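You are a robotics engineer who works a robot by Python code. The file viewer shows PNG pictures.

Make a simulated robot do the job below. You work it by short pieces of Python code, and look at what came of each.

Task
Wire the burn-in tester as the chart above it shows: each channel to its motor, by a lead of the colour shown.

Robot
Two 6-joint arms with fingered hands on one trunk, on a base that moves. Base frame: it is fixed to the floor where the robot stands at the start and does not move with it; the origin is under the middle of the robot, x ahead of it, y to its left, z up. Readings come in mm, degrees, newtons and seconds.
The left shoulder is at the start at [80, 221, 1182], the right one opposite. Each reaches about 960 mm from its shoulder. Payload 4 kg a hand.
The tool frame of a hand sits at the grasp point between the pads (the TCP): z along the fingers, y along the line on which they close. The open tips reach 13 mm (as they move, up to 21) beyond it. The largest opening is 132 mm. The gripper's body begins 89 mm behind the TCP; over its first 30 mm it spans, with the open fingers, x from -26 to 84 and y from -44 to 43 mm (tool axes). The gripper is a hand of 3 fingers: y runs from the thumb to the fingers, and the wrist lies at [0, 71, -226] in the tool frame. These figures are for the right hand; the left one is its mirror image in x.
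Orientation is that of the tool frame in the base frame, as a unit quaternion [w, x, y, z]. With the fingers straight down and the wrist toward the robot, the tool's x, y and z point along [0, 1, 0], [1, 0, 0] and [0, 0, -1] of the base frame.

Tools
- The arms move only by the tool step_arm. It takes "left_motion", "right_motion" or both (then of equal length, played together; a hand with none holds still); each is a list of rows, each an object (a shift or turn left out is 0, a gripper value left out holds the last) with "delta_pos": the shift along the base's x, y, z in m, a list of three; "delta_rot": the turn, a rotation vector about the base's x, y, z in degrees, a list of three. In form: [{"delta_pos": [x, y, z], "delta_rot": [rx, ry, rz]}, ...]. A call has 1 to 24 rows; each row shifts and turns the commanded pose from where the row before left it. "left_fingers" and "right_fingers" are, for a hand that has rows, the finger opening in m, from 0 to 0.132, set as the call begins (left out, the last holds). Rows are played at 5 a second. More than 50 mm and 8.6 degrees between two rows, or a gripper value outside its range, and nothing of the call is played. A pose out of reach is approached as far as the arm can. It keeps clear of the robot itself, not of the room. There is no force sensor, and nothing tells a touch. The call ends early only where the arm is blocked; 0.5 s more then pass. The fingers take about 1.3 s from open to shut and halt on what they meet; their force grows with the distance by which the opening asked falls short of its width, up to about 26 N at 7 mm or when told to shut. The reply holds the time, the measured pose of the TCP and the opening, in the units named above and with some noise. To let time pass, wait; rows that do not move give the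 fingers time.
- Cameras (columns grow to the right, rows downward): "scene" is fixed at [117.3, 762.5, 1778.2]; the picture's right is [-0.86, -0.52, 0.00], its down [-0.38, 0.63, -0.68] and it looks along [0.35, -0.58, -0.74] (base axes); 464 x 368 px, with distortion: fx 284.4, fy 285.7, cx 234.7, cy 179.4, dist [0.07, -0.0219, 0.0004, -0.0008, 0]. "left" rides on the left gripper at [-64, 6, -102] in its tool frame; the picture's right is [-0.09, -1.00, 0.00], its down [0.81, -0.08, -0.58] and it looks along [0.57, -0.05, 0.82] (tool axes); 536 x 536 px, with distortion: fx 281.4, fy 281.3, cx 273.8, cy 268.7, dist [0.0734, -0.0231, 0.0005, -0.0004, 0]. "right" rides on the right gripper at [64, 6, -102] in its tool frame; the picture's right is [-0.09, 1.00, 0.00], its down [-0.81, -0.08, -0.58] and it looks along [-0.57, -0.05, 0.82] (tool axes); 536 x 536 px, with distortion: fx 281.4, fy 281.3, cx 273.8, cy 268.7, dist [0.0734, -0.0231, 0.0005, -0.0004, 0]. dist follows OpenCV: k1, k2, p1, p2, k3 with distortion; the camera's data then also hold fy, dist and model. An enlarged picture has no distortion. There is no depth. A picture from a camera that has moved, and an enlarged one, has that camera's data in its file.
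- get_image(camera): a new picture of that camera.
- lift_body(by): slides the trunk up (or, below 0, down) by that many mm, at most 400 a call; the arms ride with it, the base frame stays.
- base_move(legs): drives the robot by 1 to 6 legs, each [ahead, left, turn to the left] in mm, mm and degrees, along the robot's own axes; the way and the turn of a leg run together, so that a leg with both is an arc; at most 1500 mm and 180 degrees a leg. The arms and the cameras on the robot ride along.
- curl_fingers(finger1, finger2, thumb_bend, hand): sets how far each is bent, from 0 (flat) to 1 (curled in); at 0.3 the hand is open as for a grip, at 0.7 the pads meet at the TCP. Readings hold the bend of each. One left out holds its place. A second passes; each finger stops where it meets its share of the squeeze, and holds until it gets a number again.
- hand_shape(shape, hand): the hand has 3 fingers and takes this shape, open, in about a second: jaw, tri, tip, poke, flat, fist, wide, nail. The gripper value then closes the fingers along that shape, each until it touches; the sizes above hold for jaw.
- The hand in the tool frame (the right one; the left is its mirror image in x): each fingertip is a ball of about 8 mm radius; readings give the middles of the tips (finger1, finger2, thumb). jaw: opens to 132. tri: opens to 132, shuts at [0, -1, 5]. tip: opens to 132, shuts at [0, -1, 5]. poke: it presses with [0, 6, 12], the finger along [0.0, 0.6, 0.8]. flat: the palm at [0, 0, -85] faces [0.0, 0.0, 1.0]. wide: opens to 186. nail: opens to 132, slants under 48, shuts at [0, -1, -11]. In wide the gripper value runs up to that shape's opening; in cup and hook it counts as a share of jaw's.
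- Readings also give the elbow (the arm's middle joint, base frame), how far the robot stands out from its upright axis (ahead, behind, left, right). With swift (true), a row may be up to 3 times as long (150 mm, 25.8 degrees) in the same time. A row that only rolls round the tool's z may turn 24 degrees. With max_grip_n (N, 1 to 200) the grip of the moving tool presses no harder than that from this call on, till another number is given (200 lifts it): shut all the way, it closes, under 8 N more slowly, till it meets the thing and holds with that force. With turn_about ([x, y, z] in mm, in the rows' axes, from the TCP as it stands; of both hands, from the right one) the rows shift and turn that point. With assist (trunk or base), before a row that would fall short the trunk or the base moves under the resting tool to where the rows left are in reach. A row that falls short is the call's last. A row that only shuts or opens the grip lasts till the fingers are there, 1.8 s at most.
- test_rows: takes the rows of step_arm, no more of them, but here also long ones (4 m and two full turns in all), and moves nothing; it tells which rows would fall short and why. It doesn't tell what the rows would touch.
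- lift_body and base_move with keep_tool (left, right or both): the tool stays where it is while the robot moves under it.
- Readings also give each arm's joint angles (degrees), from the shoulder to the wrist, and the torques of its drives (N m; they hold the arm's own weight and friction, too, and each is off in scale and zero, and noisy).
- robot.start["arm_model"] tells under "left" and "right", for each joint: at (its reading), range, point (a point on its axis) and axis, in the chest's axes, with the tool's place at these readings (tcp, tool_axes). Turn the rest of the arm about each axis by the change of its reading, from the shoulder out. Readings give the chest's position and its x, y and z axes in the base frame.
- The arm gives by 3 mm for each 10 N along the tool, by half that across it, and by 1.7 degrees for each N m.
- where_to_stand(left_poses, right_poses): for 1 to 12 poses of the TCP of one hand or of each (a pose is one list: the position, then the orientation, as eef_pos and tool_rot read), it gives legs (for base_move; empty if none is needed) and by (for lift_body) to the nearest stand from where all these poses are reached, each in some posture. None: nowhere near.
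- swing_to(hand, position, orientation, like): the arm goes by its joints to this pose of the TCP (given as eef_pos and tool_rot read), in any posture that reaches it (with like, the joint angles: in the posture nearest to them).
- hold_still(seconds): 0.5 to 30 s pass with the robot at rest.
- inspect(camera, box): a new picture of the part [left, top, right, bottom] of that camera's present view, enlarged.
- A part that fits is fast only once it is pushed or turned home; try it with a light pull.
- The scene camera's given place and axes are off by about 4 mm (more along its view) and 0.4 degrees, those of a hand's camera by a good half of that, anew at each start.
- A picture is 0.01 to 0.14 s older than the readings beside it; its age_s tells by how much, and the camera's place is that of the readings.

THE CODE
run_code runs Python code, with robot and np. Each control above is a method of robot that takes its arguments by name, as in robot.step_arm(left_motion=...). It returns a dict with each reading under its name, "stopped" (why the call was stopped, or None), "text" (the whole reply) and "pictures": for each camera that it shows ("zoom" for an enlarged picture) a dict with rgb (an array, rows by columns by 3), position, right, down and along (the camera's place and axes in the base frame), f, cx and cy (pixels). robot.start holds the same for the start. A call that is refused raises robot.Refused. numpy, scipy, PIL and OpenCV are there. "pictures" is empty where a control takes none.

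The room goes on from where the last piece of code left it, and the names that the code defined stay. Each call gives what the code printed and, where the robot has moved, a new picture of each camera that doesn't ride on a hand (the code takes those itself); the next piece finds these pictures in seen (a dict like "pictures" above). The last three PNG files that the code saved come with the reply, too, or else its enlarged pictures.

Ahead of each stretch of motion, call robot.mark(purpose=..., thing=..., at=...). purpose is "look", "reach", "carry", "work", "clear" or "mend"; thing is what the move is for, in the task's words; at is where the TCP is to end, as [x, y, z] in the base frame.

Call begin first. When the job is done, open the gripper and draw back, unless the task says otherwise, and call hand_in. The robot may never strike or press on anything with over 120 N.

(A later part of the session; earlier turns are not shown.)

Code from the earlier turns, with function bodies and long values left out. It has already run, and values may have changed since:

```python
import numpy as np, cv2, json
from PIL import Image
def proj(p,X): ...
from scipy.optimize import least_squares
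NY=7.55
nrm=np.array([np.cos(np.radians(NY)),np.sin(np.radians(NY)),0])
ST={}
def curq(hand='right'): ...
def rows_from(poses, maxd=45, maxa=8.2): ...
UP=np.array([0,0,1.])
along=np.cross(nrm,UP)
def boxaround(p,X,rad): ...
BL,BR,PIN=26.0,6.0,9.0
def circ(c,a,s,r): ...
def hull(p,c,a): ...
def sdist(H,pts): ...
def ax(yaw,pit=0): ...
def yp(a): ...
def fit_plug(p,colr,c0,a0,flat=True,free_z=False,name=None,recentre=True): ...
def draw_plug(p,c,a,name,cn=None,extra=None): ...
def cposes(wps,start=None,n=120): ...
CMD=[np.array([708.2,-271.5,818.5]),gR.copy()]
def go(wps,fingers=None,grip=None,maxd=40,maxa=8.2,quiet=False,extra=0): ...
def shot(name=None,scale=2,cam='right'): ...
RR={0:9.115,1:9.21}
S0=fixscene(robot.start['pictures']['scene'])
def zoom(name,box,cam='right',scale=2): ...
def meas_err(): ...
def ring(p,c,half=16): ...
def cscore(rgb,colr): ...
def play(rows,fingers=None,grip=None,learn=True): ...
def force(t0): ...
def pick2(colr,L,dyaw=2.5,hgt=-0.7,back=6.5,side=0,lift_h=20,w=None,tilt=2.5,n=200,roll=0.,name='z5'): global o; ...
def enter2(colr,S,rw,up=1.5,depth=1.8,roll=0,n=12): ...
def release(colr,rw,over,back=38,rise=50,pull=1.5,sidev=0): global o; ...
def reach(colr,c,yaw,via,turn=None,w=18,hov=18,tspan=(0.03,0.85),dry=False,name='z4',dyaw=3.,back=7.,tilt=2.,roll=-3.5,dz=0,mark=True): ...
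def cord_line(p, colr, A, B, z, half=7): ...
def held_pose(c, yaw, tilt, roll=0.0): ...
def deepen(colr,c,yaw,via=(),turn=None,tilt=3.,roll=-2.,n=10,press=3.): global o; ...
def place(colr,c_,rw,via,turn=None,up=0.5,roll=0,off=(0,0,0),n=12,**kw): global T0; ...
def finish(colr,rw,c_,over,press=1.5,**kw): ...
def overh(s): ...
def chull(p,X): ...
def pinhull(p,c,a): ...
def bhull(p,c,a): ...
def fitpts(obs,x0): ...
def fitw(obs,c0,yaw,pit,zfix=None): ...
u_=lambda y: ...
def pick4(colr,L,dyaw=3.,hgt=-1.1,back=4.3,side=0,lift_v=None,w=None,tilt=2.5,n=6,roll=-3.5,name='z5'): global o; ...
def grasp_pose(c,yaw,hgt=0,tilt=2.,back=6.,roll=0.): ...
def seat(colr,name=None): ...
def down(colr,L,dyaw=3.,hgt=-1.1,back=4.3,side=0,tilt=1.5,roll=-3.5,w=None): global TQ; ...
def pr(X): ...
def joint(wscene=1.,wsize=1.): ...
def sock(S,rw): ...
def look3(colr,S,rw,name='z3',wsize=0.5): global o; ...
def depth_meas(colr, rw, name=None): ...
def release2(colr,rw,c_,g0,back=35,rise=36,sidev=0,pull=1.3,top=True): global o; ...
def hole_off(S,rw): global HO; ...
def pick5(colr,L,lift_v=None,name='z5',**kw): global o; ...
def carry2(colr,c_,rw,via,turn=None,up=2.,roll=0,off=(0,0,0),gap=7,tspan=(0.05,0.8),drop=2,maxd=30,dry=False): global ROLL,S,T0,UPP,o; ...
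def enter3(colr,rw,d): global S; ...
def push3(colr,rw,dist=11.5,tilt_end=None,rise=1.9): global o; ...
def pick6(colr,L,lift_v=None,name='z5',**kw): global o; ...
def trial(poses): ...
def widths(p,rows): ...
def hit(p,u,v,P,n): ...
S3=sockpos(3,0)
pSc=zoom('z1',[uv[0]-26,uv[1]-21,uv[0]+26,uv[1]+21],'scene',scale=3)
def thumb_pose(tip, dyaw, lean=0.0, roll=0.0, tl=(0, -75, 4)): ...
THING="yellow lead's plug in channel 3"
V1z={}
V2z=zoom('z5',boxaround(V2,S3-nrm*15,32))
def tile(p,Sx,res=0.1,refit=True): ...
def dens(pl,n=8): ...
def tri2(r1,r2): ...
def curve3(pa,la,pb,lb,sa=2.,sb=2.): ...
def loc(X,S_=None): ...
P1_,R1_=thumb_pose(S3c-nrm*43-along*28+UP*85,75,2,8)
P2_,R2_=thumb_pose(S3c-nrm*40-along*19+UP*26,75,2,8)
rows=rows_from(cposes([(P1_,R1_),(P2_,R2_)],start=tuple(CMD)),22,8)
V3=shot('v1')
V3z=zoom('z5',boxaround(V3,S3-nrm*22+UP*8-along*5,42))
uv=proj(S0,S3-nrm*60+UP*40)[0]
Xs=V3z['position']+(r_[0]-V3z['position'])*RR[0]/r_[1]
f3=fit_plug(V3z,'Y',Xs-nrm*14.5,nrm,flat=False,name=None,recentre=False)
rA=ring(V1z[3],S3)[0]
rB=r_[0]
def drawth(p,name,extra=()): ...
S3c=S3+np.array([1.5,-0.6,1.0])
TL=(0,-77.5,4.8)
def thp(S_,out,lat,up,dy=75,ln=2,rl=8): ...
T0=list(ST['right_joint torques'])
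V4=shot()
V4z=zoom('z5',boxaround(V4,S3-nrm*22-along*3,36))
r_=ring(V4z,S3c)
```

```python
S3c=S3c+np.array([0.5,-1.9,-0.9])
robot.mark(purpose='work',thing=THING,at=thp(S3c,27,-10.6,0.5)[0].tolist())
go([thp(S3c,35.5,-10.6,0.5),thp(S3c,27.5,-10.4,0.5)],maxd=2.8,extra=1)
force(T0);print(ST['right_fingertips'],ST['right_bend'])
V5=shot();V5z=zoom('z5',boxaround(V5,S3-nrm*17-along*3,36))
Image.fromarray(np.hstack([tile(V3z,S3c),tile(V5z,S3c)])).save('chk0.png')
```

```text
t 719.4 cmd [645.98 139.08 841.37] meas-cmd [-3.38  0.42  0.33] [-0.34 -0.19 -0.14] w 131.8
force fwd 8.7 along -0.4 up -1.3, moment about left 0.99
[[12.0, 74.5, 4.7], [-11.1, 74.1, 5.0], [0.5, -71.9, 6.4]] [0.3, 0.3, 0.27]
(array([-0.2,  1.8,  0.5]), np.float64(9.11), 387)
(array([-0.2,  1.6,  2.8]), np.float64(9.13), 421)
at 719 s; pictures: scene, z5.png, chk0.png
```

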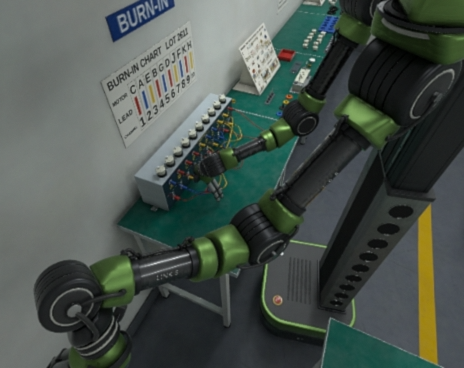

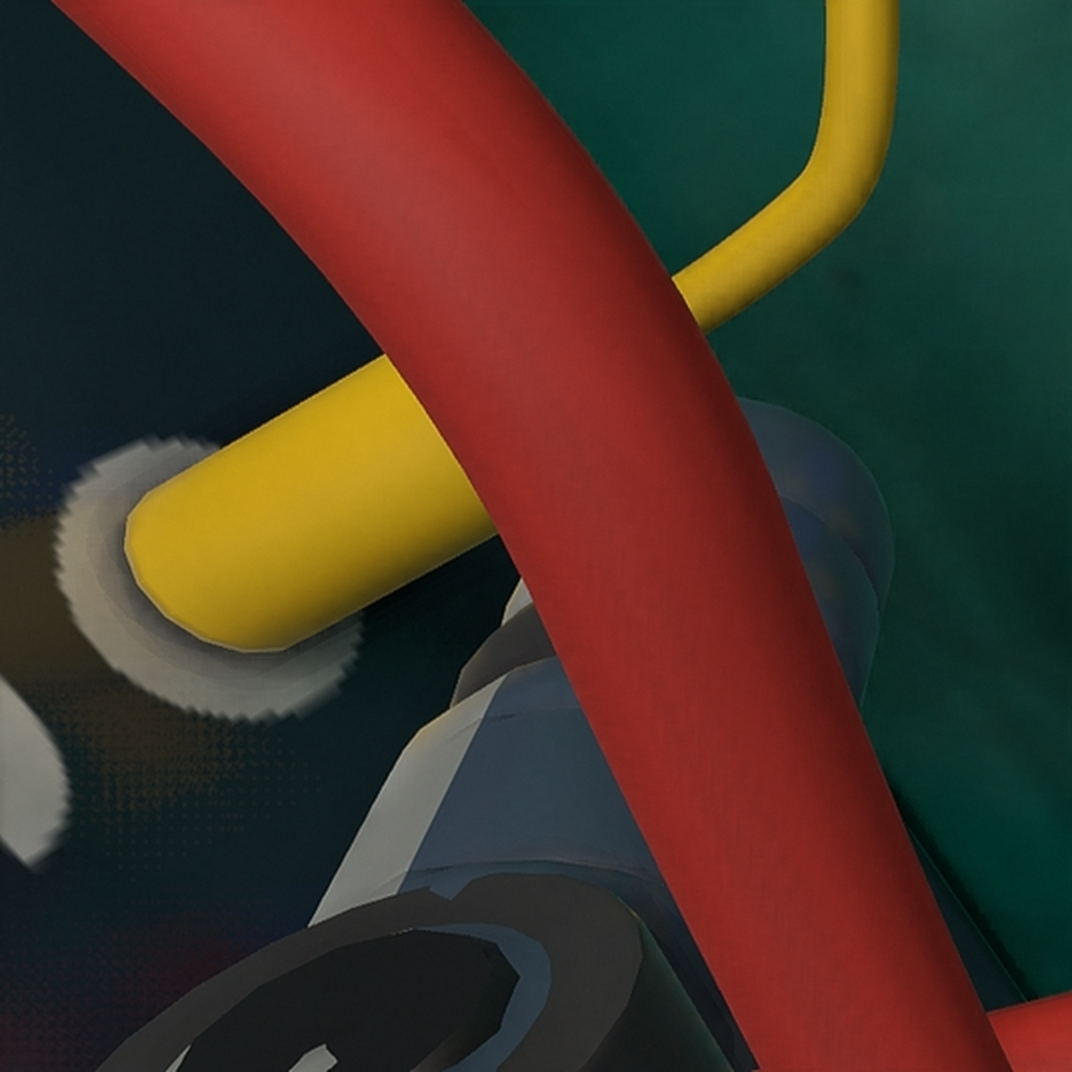

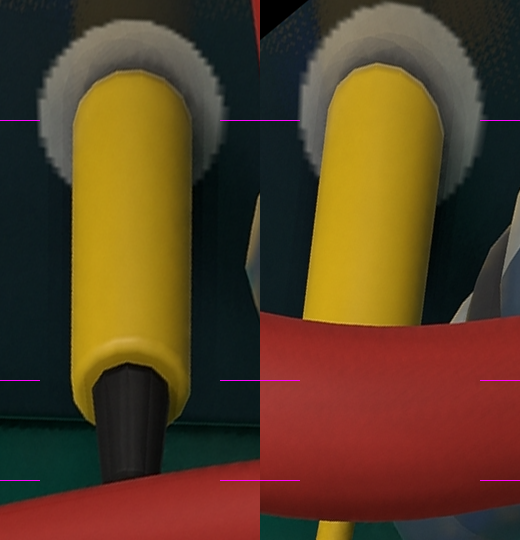

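```python
def plug_in_socket(p,S_,colr,rw,name=None,x0=(1.,0,0)):
    # gap, yaw and pitch of a plug whose pin sits in the ring's centre
    r_=ring(p,S_);Xs=p['position']+(r_[0]-p['position'])*RR[rw]/r_[1]
    sc=np.linalg.norm(Xs-p['position'])/p['f'];m=(cv2.GaussianBlur(cscore(p['rgb'],colr),(0,0),0.7)>0).astype(np.uint8)
    def pose(x):
        a=ax(NY+x[1],x[2]);return Xs+x[3]*along+x[4]*UP-a*(x[0]+BL/2),a
    cn=np.vstack([c[:,0] for c in cv2.findContours(m,cv2.RETR_EXTERNAL,cv2.CHAIN_APPROX_NONE)[0]]).astype(float)[::2]
    x=np.r_[x0,0,0].astype(float);cn=cn[np.abs(sdist(hull(p,*pose(x)),cn)*sc)<3]
    f=lambda x:(sdist(hull(p,*pose(x)),cn)+0.5)*sc
    for cs in (1.0,0.5,0.25,0.12):
        g=lambda y:np.r_[cs*np.sqrt(np.arctan((f(y-100)/cs)**2))*np.sign(f(y-100)),(y[2]-100)*0.15,(y[3:]-100)*1.5]
        x=least_squares(g,x+100,diff_step=1e-4).x-100
    print('gap %.2f yaw %.1f pitch %.1f offset %.2f %.2f inliers %d'%(*x,(np.abs(f(x))<0.25).sum()))
    if name: draw_plug(p,*pose(x),name,cn)
    return x
plug_in_socket(V3z,S3c,'Y',0);plug_in_socket(V5z,S3c,'Y',0,x0=(1.5,4,0))
go([thp(S3c,27.0,-12.8,0.5)],maxd=1.5,extra=1)
force(T0);print(ST['right_fingertips'],ST['right_bend'])
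V6=shot();V6z=zoom('z5',boxaround(V6,S3-nrm*17-along*3,36))
plug_in_socket(V6z,S3c,'Y',0,'z2',x0=(1.5,2,0))
```

```text
gap 1.34 yaw 0.9 pitch -0.7 offset -0.12 0.10 inliers 125
gap 1.93 yaw 7.1 pitch -0.2 offset 0.38 0.03 inliers 173
t 720.7 cmd [646.16 141.52 841.37] meas-cmd [-5.16  0.48  0.03] [-0.48  0.14 -0.16] w 131.8
force fwd 11.4 along 0.9 up 0.8, moment about left 0.77
[[12.0, 74.5, 4.7], [-11.1, 74.1, 5.0], [0.1, -73.3, 4.2]] [0.3, 0.3, 0.2]
gap 1.15 yaw 2.3 pitch 0.2 offset 0.31 -0.05 inliers 130
at 721 s; pictures: scene, z5.png, z2.png
```

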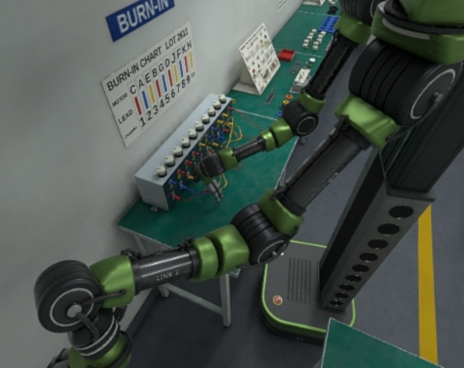

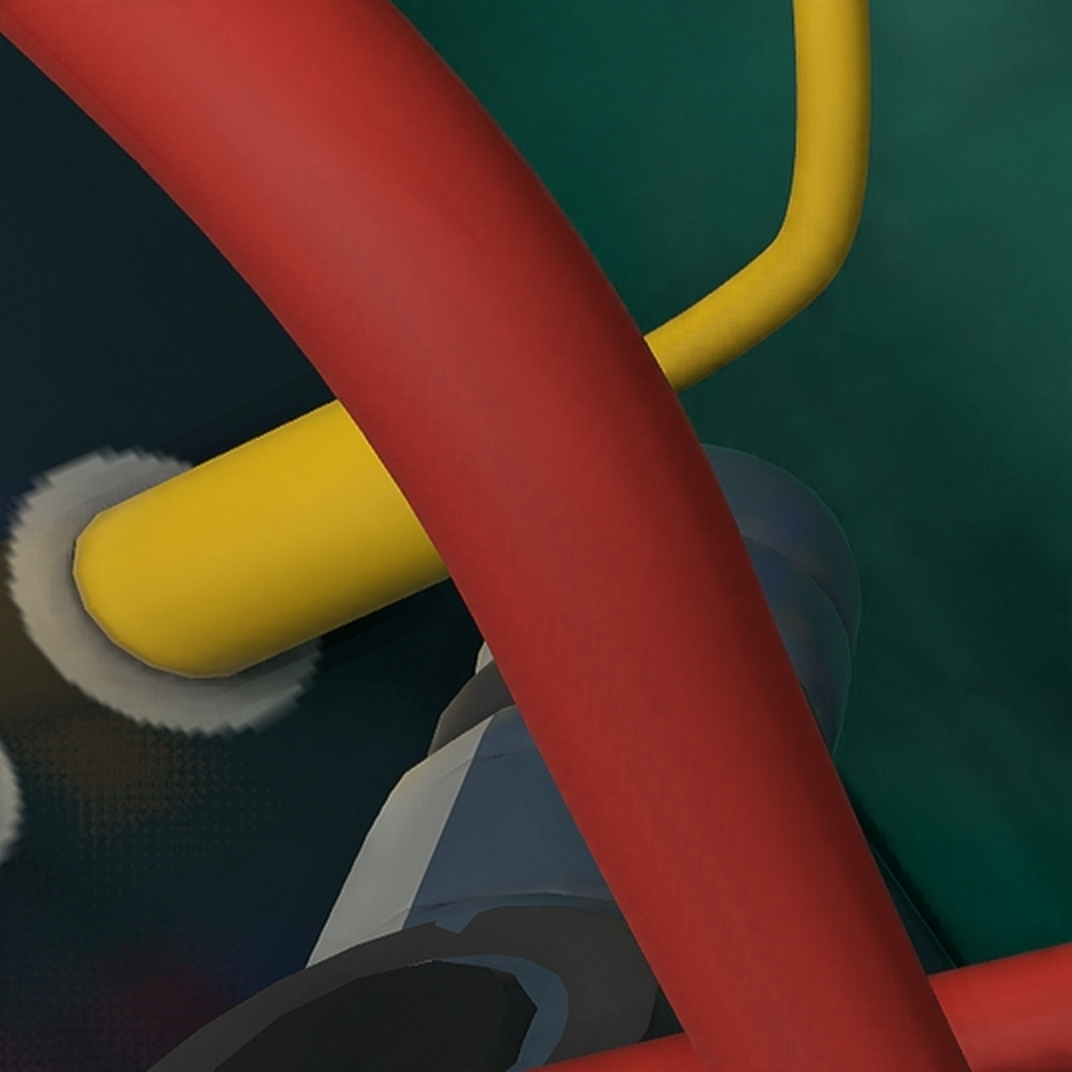

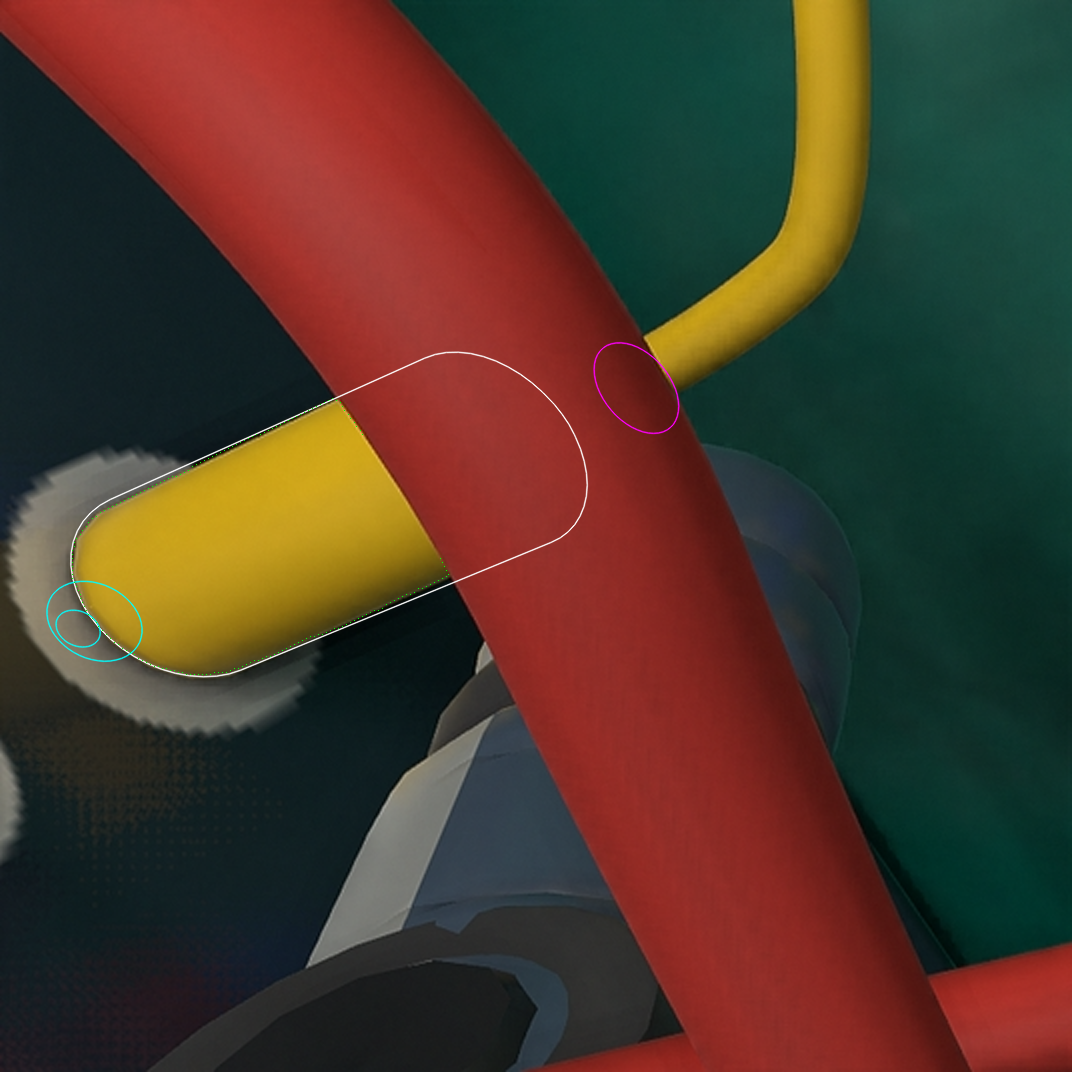

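```python
go([thp(S3c,24.2,-13.5,0.5)],maxd=1.5,extra=1)
force(T0);print(ST['right_fingertips'],ST['right_bend'])
V7=shot();V7z=zoom('z5',boxaround(V7,S3-nrm*17-along*3,40))
plug_in_socket(V7z,S3c,'Y',0,x0=(0.8,1,0))
```

```text
t 721.6 cmd [648.84 142.59 841.37] meas-cmd [-7.34 -0.29 -1.87] [-0.48  0.14 -0.16] w 130.7
force fwd 11.3 along 0.4 up 1.4, moment about left -0.02
[[12.0, 74.5, 4.7], [-11.1, 74.1, 5.0], [0.1, -73.3, 4.7]] [0.3, 0.3, 0.31]
gap 1.25 yaw 0.3 pitch 0.6 offset 0.41 -0.04 inliers 110
at 722 s; pictures: scene, z5.png
```

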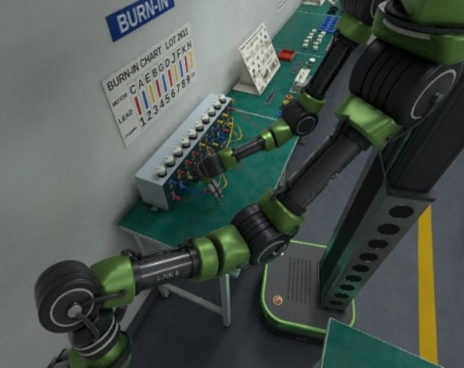

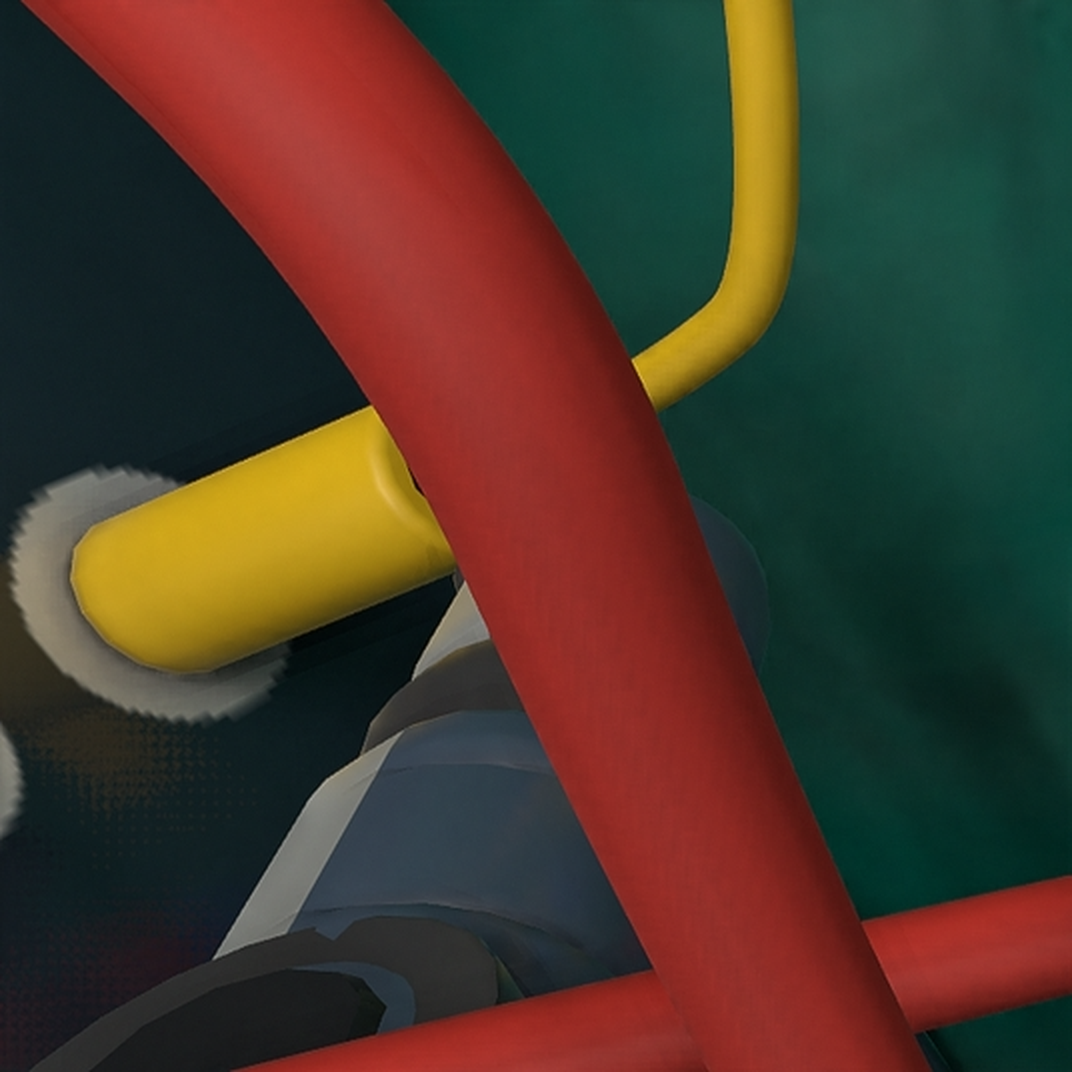

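```python
go([thp(S3c,20.2,-13.4,1.5)],maxd=2.1,extra=1)
force(T0);print(ST['right_fingertips'],ST['right_bend'])
V8=shot();V8z=zoom('z5',boxaround(V8,S3-nrm*17-along*3,40))
plug_in_socket(V8z,S3c,'Y',0,x0=(0.8,1,0))
```

```text
t 722.8 cmd [652.82 143.02 842.37] meas-cmd [-10.32   0.98  -0.57] [-0.56  0.22 -0.17] w 131.5
force fwd 16.6 along 4.8 up 2.0, moment about left 0.20
[[12.0, 74.5, 4.7], [-11.1, 74.1, 5.0], [-0.4, -70.8, 5.9]] [0.3, 0.3, 0.3]
Traceback (most recent call last):
  File "code358", line 4, in <module>
    plug_in_socket(V8z,S3c,'Y',0,x0=(0.8,1,0))
    ~~~~~~~~~~~~~~^^^^^^^^^^^^^^^^^^^^^^^^^^^^
  File "code356", line 3, in plug_in_socket
    r_=ring(p,S_);Xs=p['position']+(r_[0]-p['position'])*RR[rw]/r_[1]
                                    ~~^^^
TypeError: 'NoneType' object is not subscriptable
at 723 s; pictures: scene, z5.png
```

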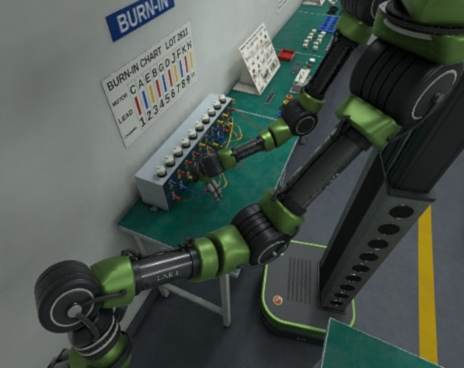

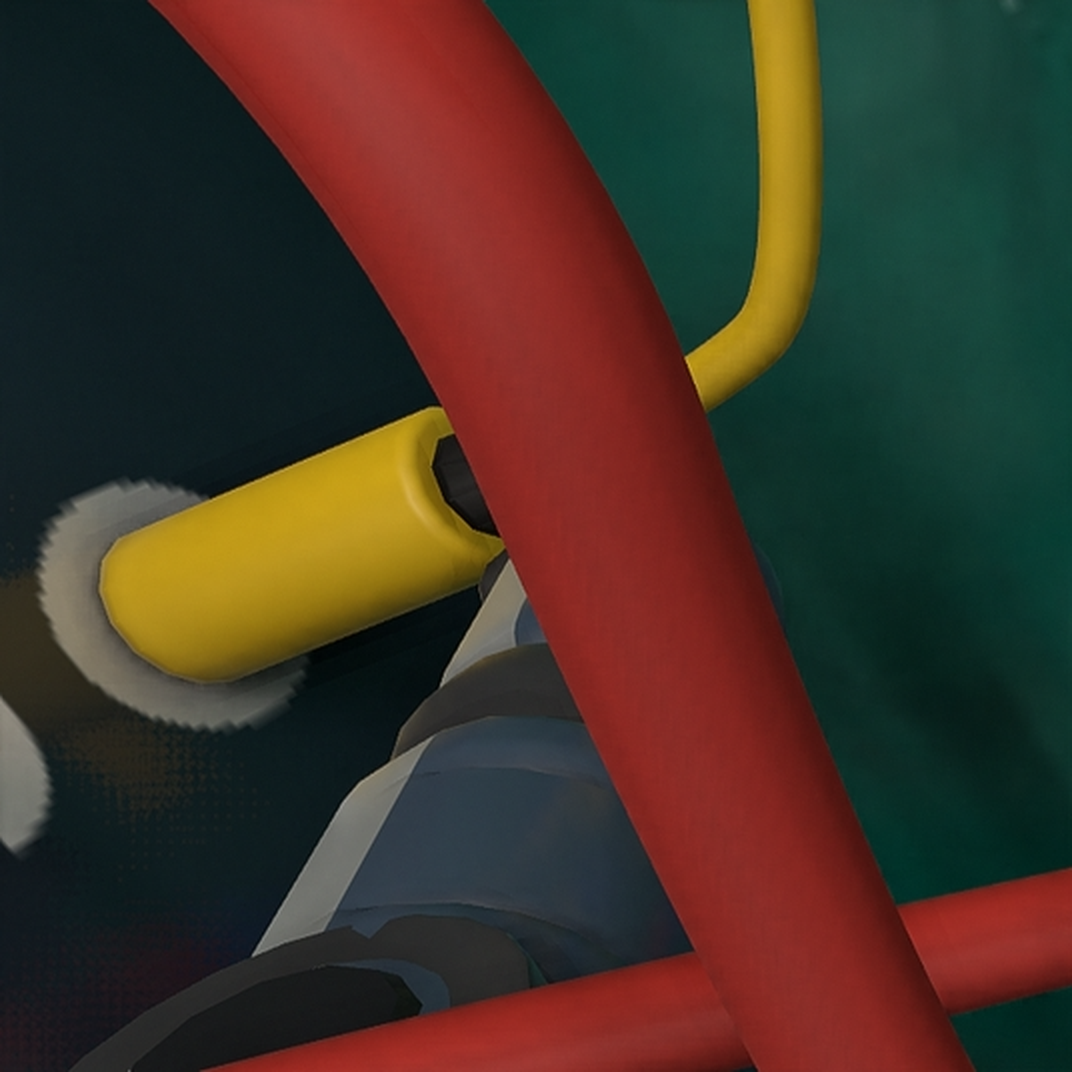

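```python
Pe,Re=thumb_pose(S3c-nrm*45-along*28+UP*150,75,2,8)
robot.mark(purpose='clear',thing=THING,at=Pe.tolist())
go([thp(S3c,31,-14,1.5),thp(S3c,39,-16,8),thp(S3c,40,-20,26)],maxd=10,extra=0)
V9=shot();V9z=zoom('z5',boxaround(V9,S3-nrm*22+UP*8-along*5,42));plug_in_socket(V9z,S3c,'Y',0)
Pf=Pe+np.array([-85,-60,70.])
wps=[(P1_,R1_),(Pe,Re),(Pf,Re)]
rows=rows_from(cposes(wps,start=tuple(CMD)),32,8);print(len(rows),Pf,robot.test_rows(right_motion=rows)['text'])
```

```text
t 725.3 cmd [632.32 146.94 866.87] meas-cmd [-0.02  1.76  1.13] [-0.49  0.16  0.16] w 130.9
gap 0.10 yaw 3.4 pitch 0.4 offset 0.11 0.13 inliers 141
9 [ 543.82   93.8  1060.25] every row is in reach
right fingertips at the last pose, as now bent (base frame): [[467.0, 91.0, 1053.0], [470.0, 115.0, 1050.0], [616.0, 85.0, 1063.0]]
at 725 s; pictures: scene, z5.png
```

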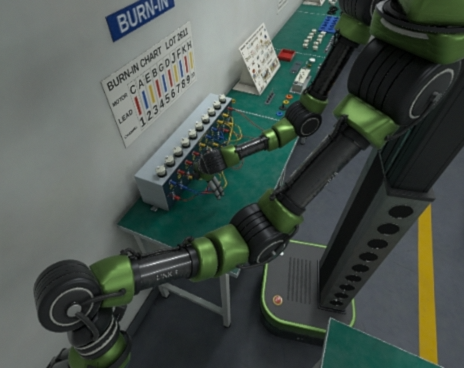

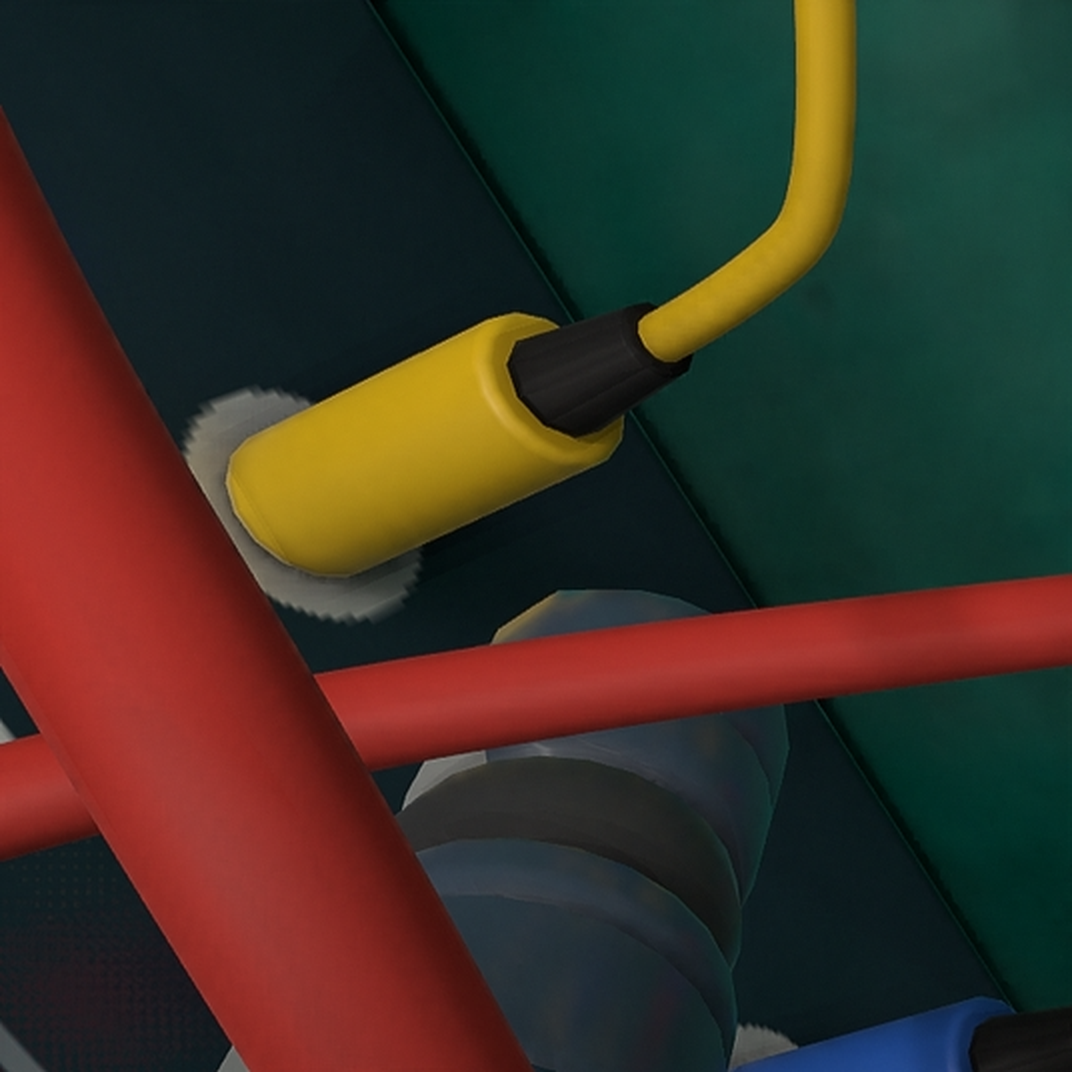

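```python
V9=shot('v1')
uv=proj(S0,S3-nrm*60+UP*40)[0];pS2=zoom('z1',[uv[0]-30,uv[1]-24,uv[0]+30,uv[1]+24],'scene',scale=2)
# channel 3's own cord, from the picture before the press and the scene picture
Yv=[(660,337),(720,305),(780,260),(812,220),(822,150),(825,70),(826,5)]
Ys=[(590,658),(640,672),(680,675),(730,660),(800,622),(870,582),(950,520),(1020,475),(1090,460)]
XY=curve3(V9z,Yv,pSc,Ys,sb=3.);print(np.c_[loc(XY),XY[:,3].round(1)])
print((CMD[0]+CMD[1]@np.array(TL)-S3c)@np.c_[-nrm,along,UP],S3c-S3,ring(V9z,S3c)[0]-S3c)
```

```text
[[ 34.    3.   -4.    2.3]
 [ 37.    4.   -6.    0.1]
 [ 43.    6.   -7.    0.1]
 [ 47.    7.   -7.    0. ]
 [ 48.   11.  -11.    0.1]
 [ 51.   16.  -12.    0. ]
 [ 53.   20.  -13.    0.1]]
[ 40. -20.  26.] [ 2.  -2.5  0.1] [-0.11  0.86 -1.48]
at 725 s; pictures: v1.png, z1.png
```

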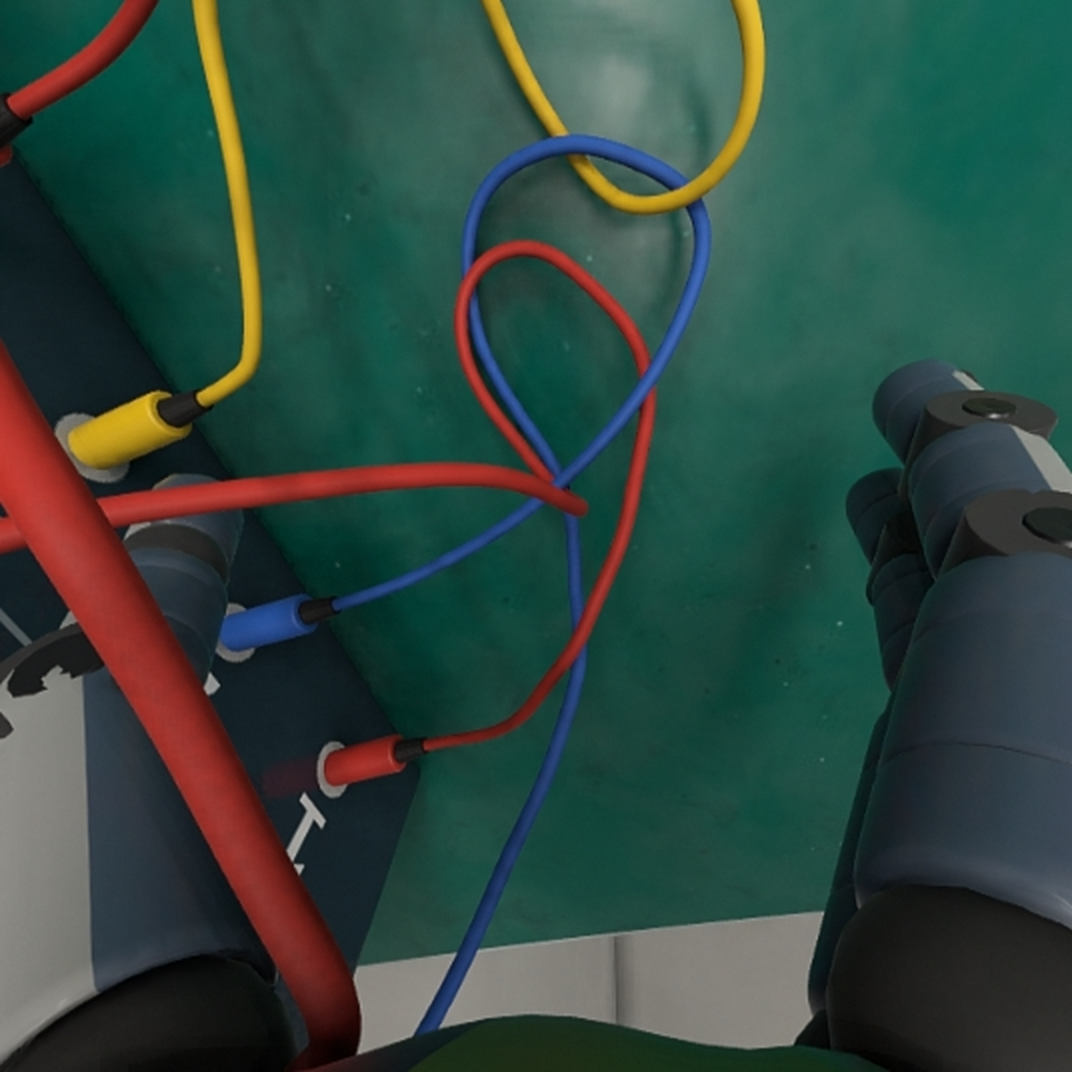

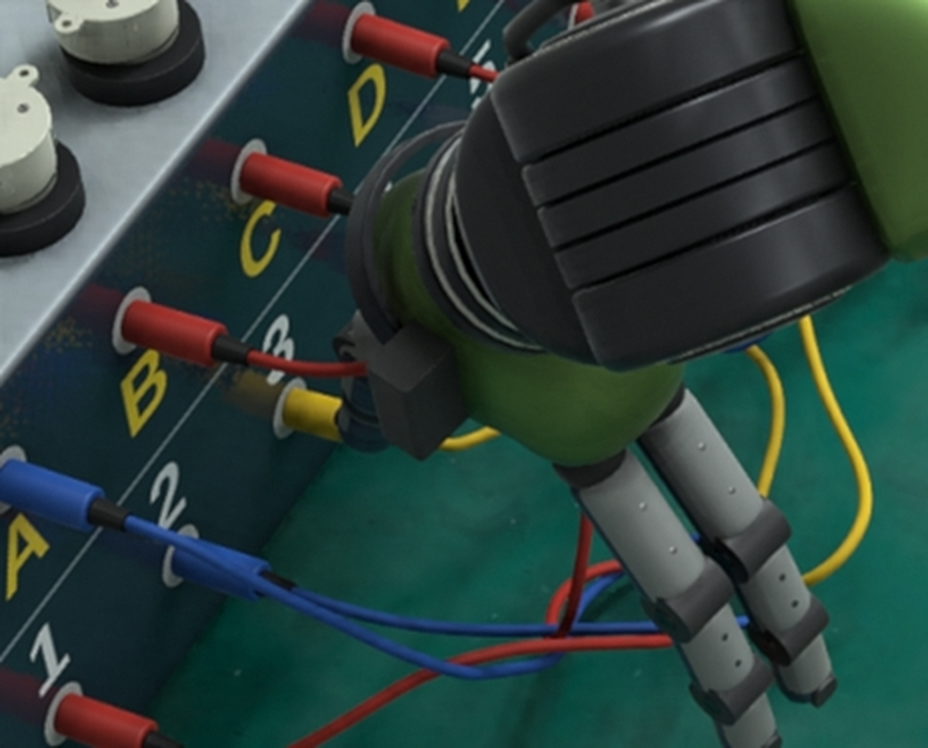

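```python
Y3=[(800,318),(835,295),(858,255),(863,180),(862,90),(861,5)]
Y2=[(765,427),(830,393),(900,358),(945,325),(970,260),(985,150),(990,5)]
Y1=None
print(np.c_[loc(curve3(V3z,Y3,pSc,Ys,sb=3.))]);print(np.c_[loc(curve3(V2z,Y2,pSc,Ys,sb=3.))])
im=np.hstack([tile(V3z,S3c),tile(V8z,S3c+nrm*7),tile(V9z,S3c)]);Image.fromarray(cv2.resize(im,None,fx=1.6,fy=1.6,interpolation=cv2.INTER_CUBIC)).save('chk0.png')
for p_,S_ in ((V3z,S3c),(V8z,S3c+nrm*7),(V9z,S3c)): plug_in_socket(p_,S_,'Y',0)
```

```text
[[45.  2. -2.]
 [49.  2. -1.]
 [51.  4. -3.]
 [54.  9. -4.]
 [56. 14. -7.]
 [59. 19. -5.]]
[[36.  1. -1.]
 [41.  1. -1.]
 [47.  1. -1.]
 [51.  2. -1.]
 [55.  6. -1.]
 [58. 12. -2.]
 [63. 20. -2.]]
(array([-0.2,  1.8,  0.5]), np.float64(9.11), 387)
(array([-0.2,  1.7,  2.6]), np.float64(9.26), 431)
(array([-0.1,  0.9, -1.5]), np.float64(9.27), 288)
gap 1.34 yaw 0.9 pitch -0.7 offset -0.12 0.10 inliers 125
gap 0.78 yaw 1.4 pitch 1.1 offset -0.10 0.06 inliers 192
gap 0.10 yaw 3.4 pitch 0.4 offset 0.11 0.13 inliers 141
at 725 s; pictures: chk0.png
```

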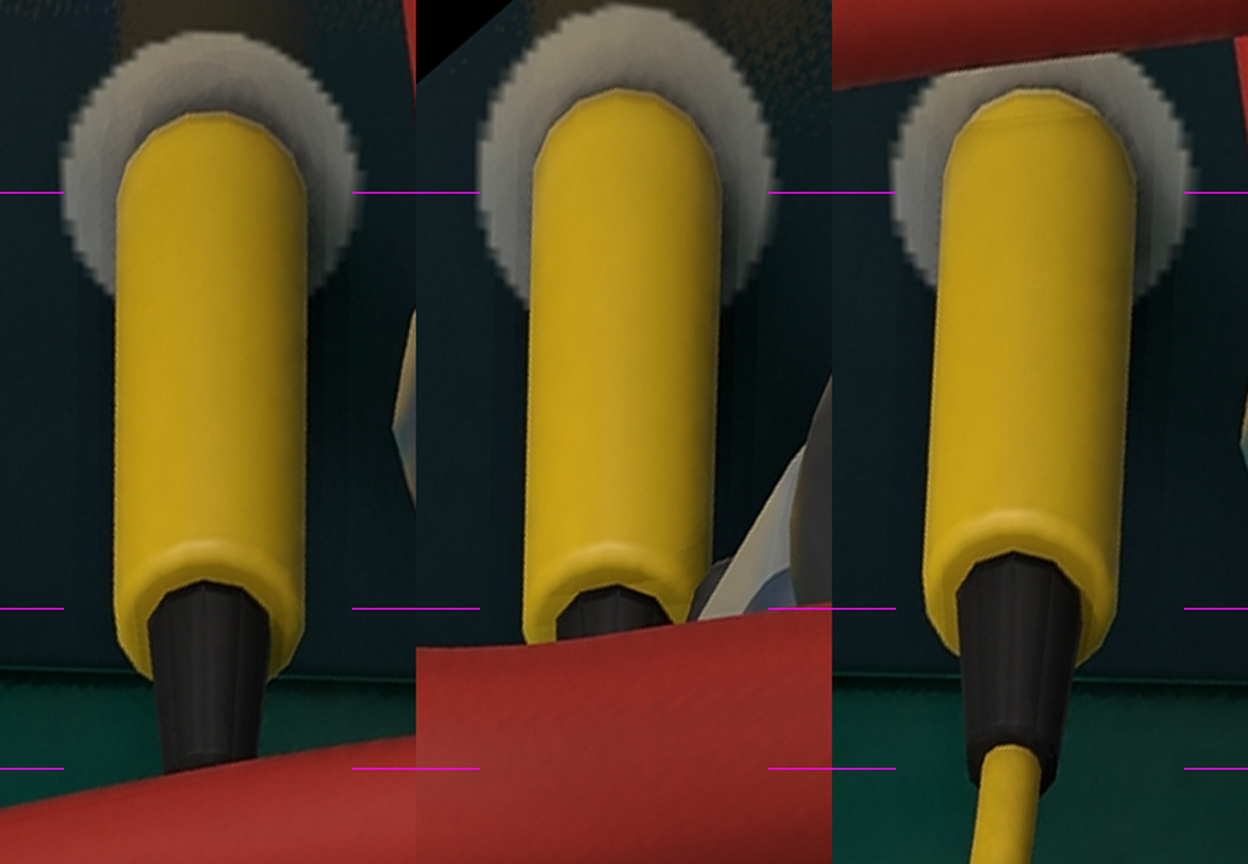

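```python
zoom('z1',[70,400,270,536]);zoom('z2',[0,100,160,300])
for nm,p_ in (('V3',V3),('V4',V4),('V8',V8),('V9',V9)): print(nm,p_['position'])
Image.fromarray(np.vstack([np.hstack([V3['rgb'],V4['rgb']]),np.hstack([V8['rgb'],V9['rgb']])])).save('chk0.png')
```

```text
V3 [615.1  101.06 975.95]
V4 [617.06  94.17 952.07]
V8 [632.95  96.34 951.67]
V9 [612.45 100.26 976.17]
at 725 s; pictures: z1.png, z2.png, chk0.png
```

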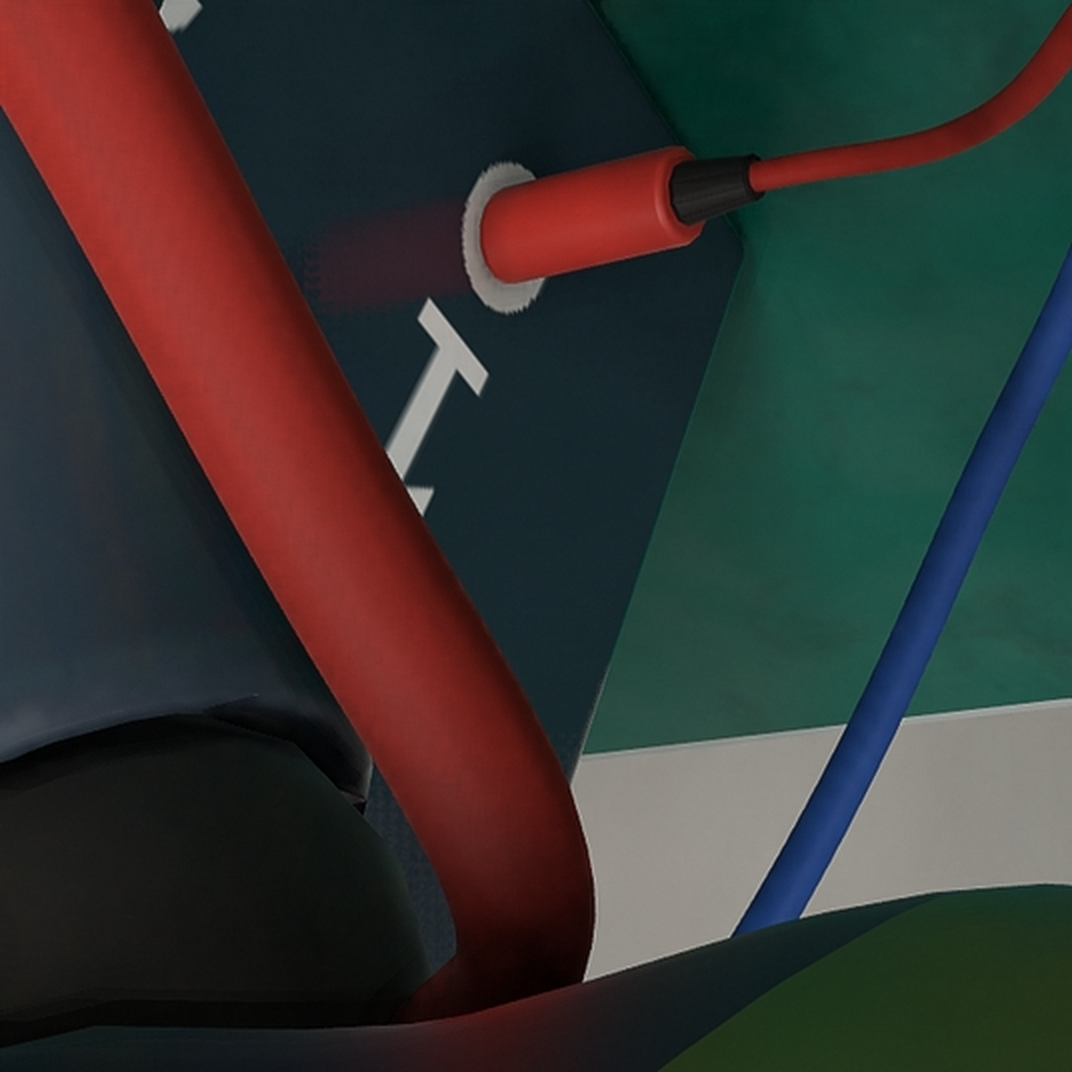

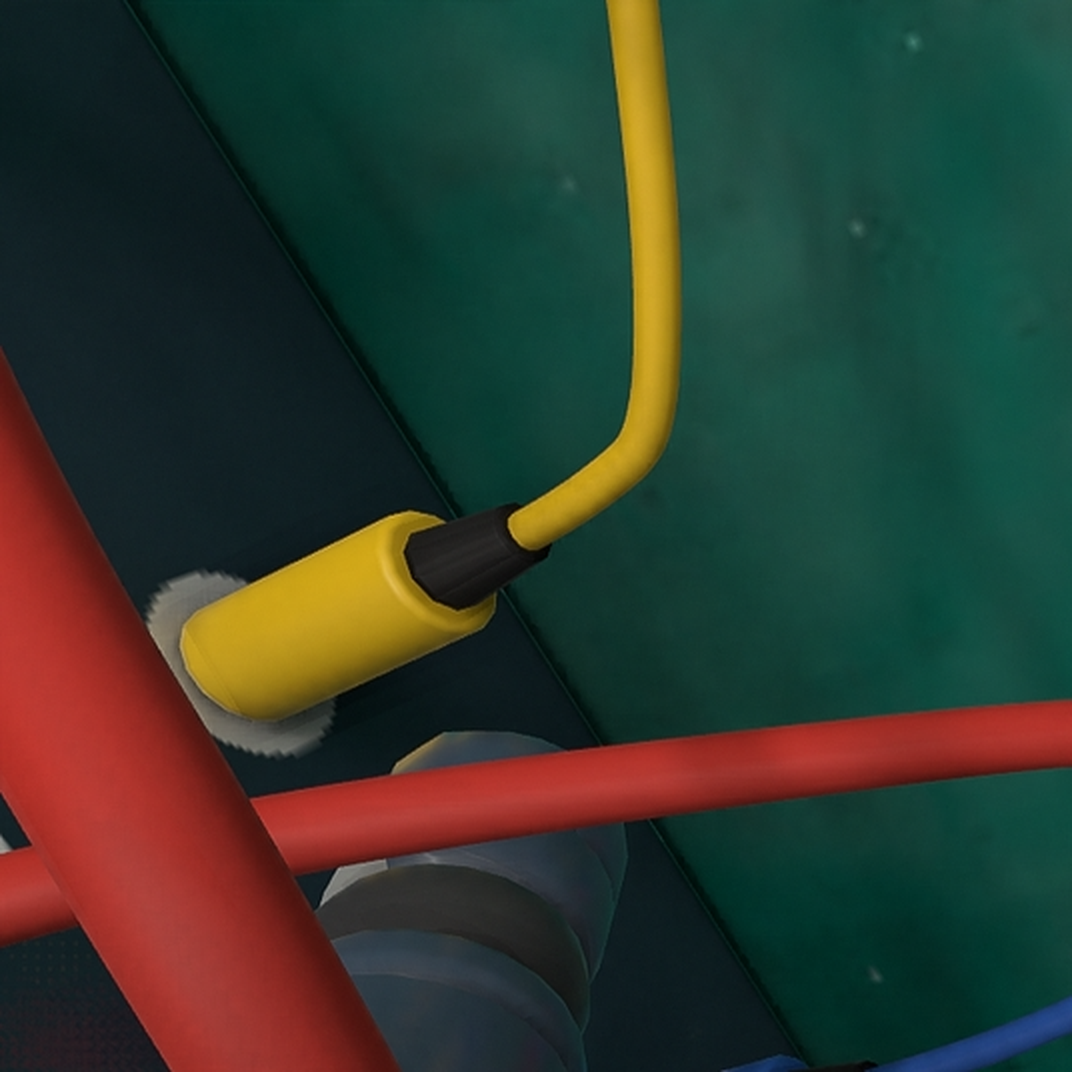

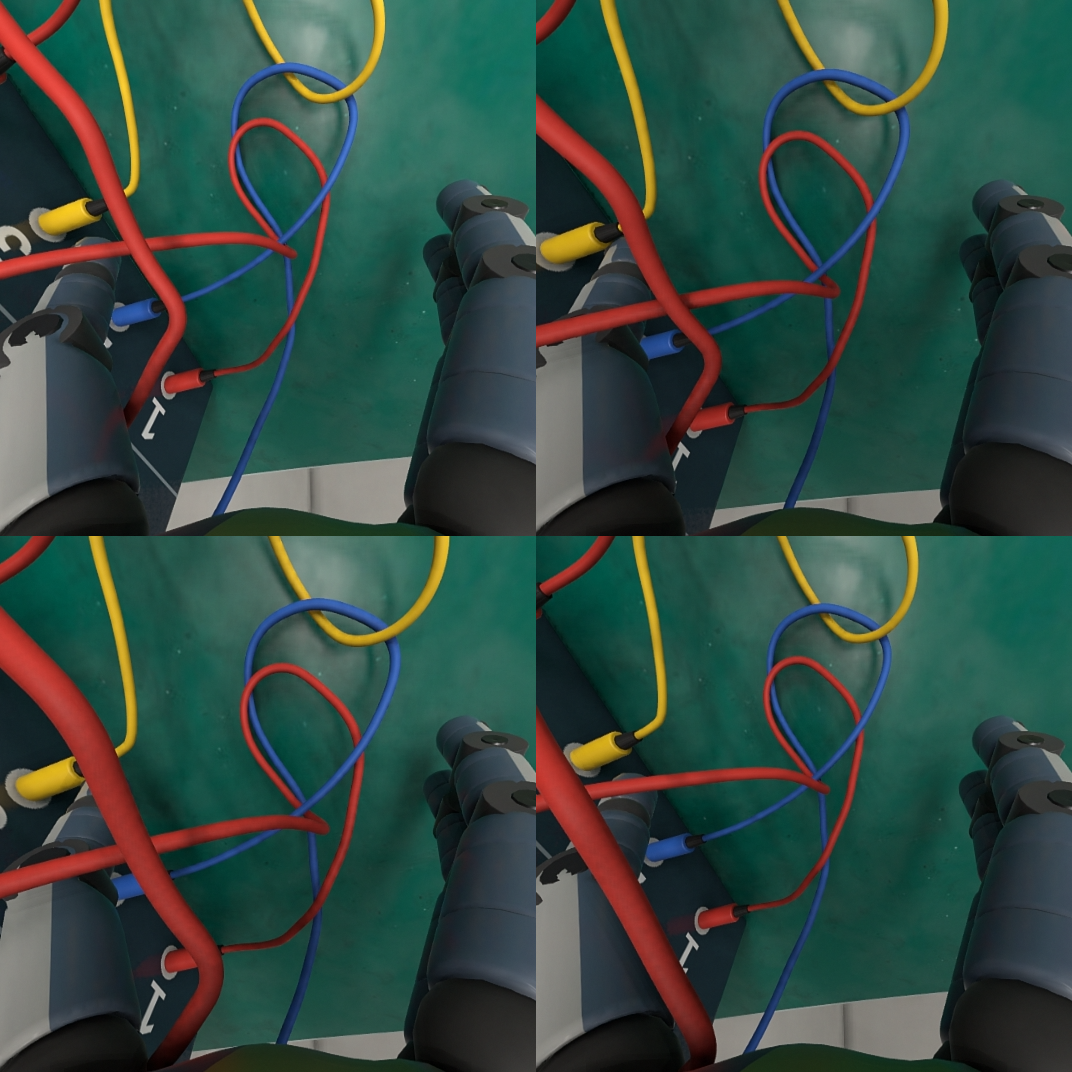

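```python
S3d=S3c+np.array([-0.3,0.6,-1.0])
w1=thp(S3d,43,0,23,75,1,12);w2=thp(S3d,44,17,16,75,0,16);w3=thp(S3d,44,18,-2,75,0,16);w4=thp(S3d,59,17,-2,75,0,16)
rows=rows_from(cposes([w1,w2,w3],start=tuple(CMD)),13,4);print(len(rows),robot.test_rows(right_motion=rows)['text'])
robot.mark(purpose='work',thing=THING,at=w4[0].tolist())
play(rows);print(meas_err(),ST['right_fingertips'])
Va=shot('v1');Vaz=zoom('z5',boxaround(Va,S3-nrm*32+along*6,48))
try: plug_in_socket(Vaz,S3d,'Y',0)
except Exception as e: print(e)
```

```text
5 every row is in reach
right fingertips at the last pose, as now bent (base frame): [[556.0, 107.0, 832.0], [559.0, 130.0, 826.0], [705.0, 101.0, 841.0]]
[-2.95  2.1   2.61] [[12.0, 74.5, 4.7], [-11.1, 74.1, 5.0], [0.3, -75.2, 3.6]]
'NoneType' object is not subscriptable
at 727 s; pictures: scene, v1.png, z5.png
```

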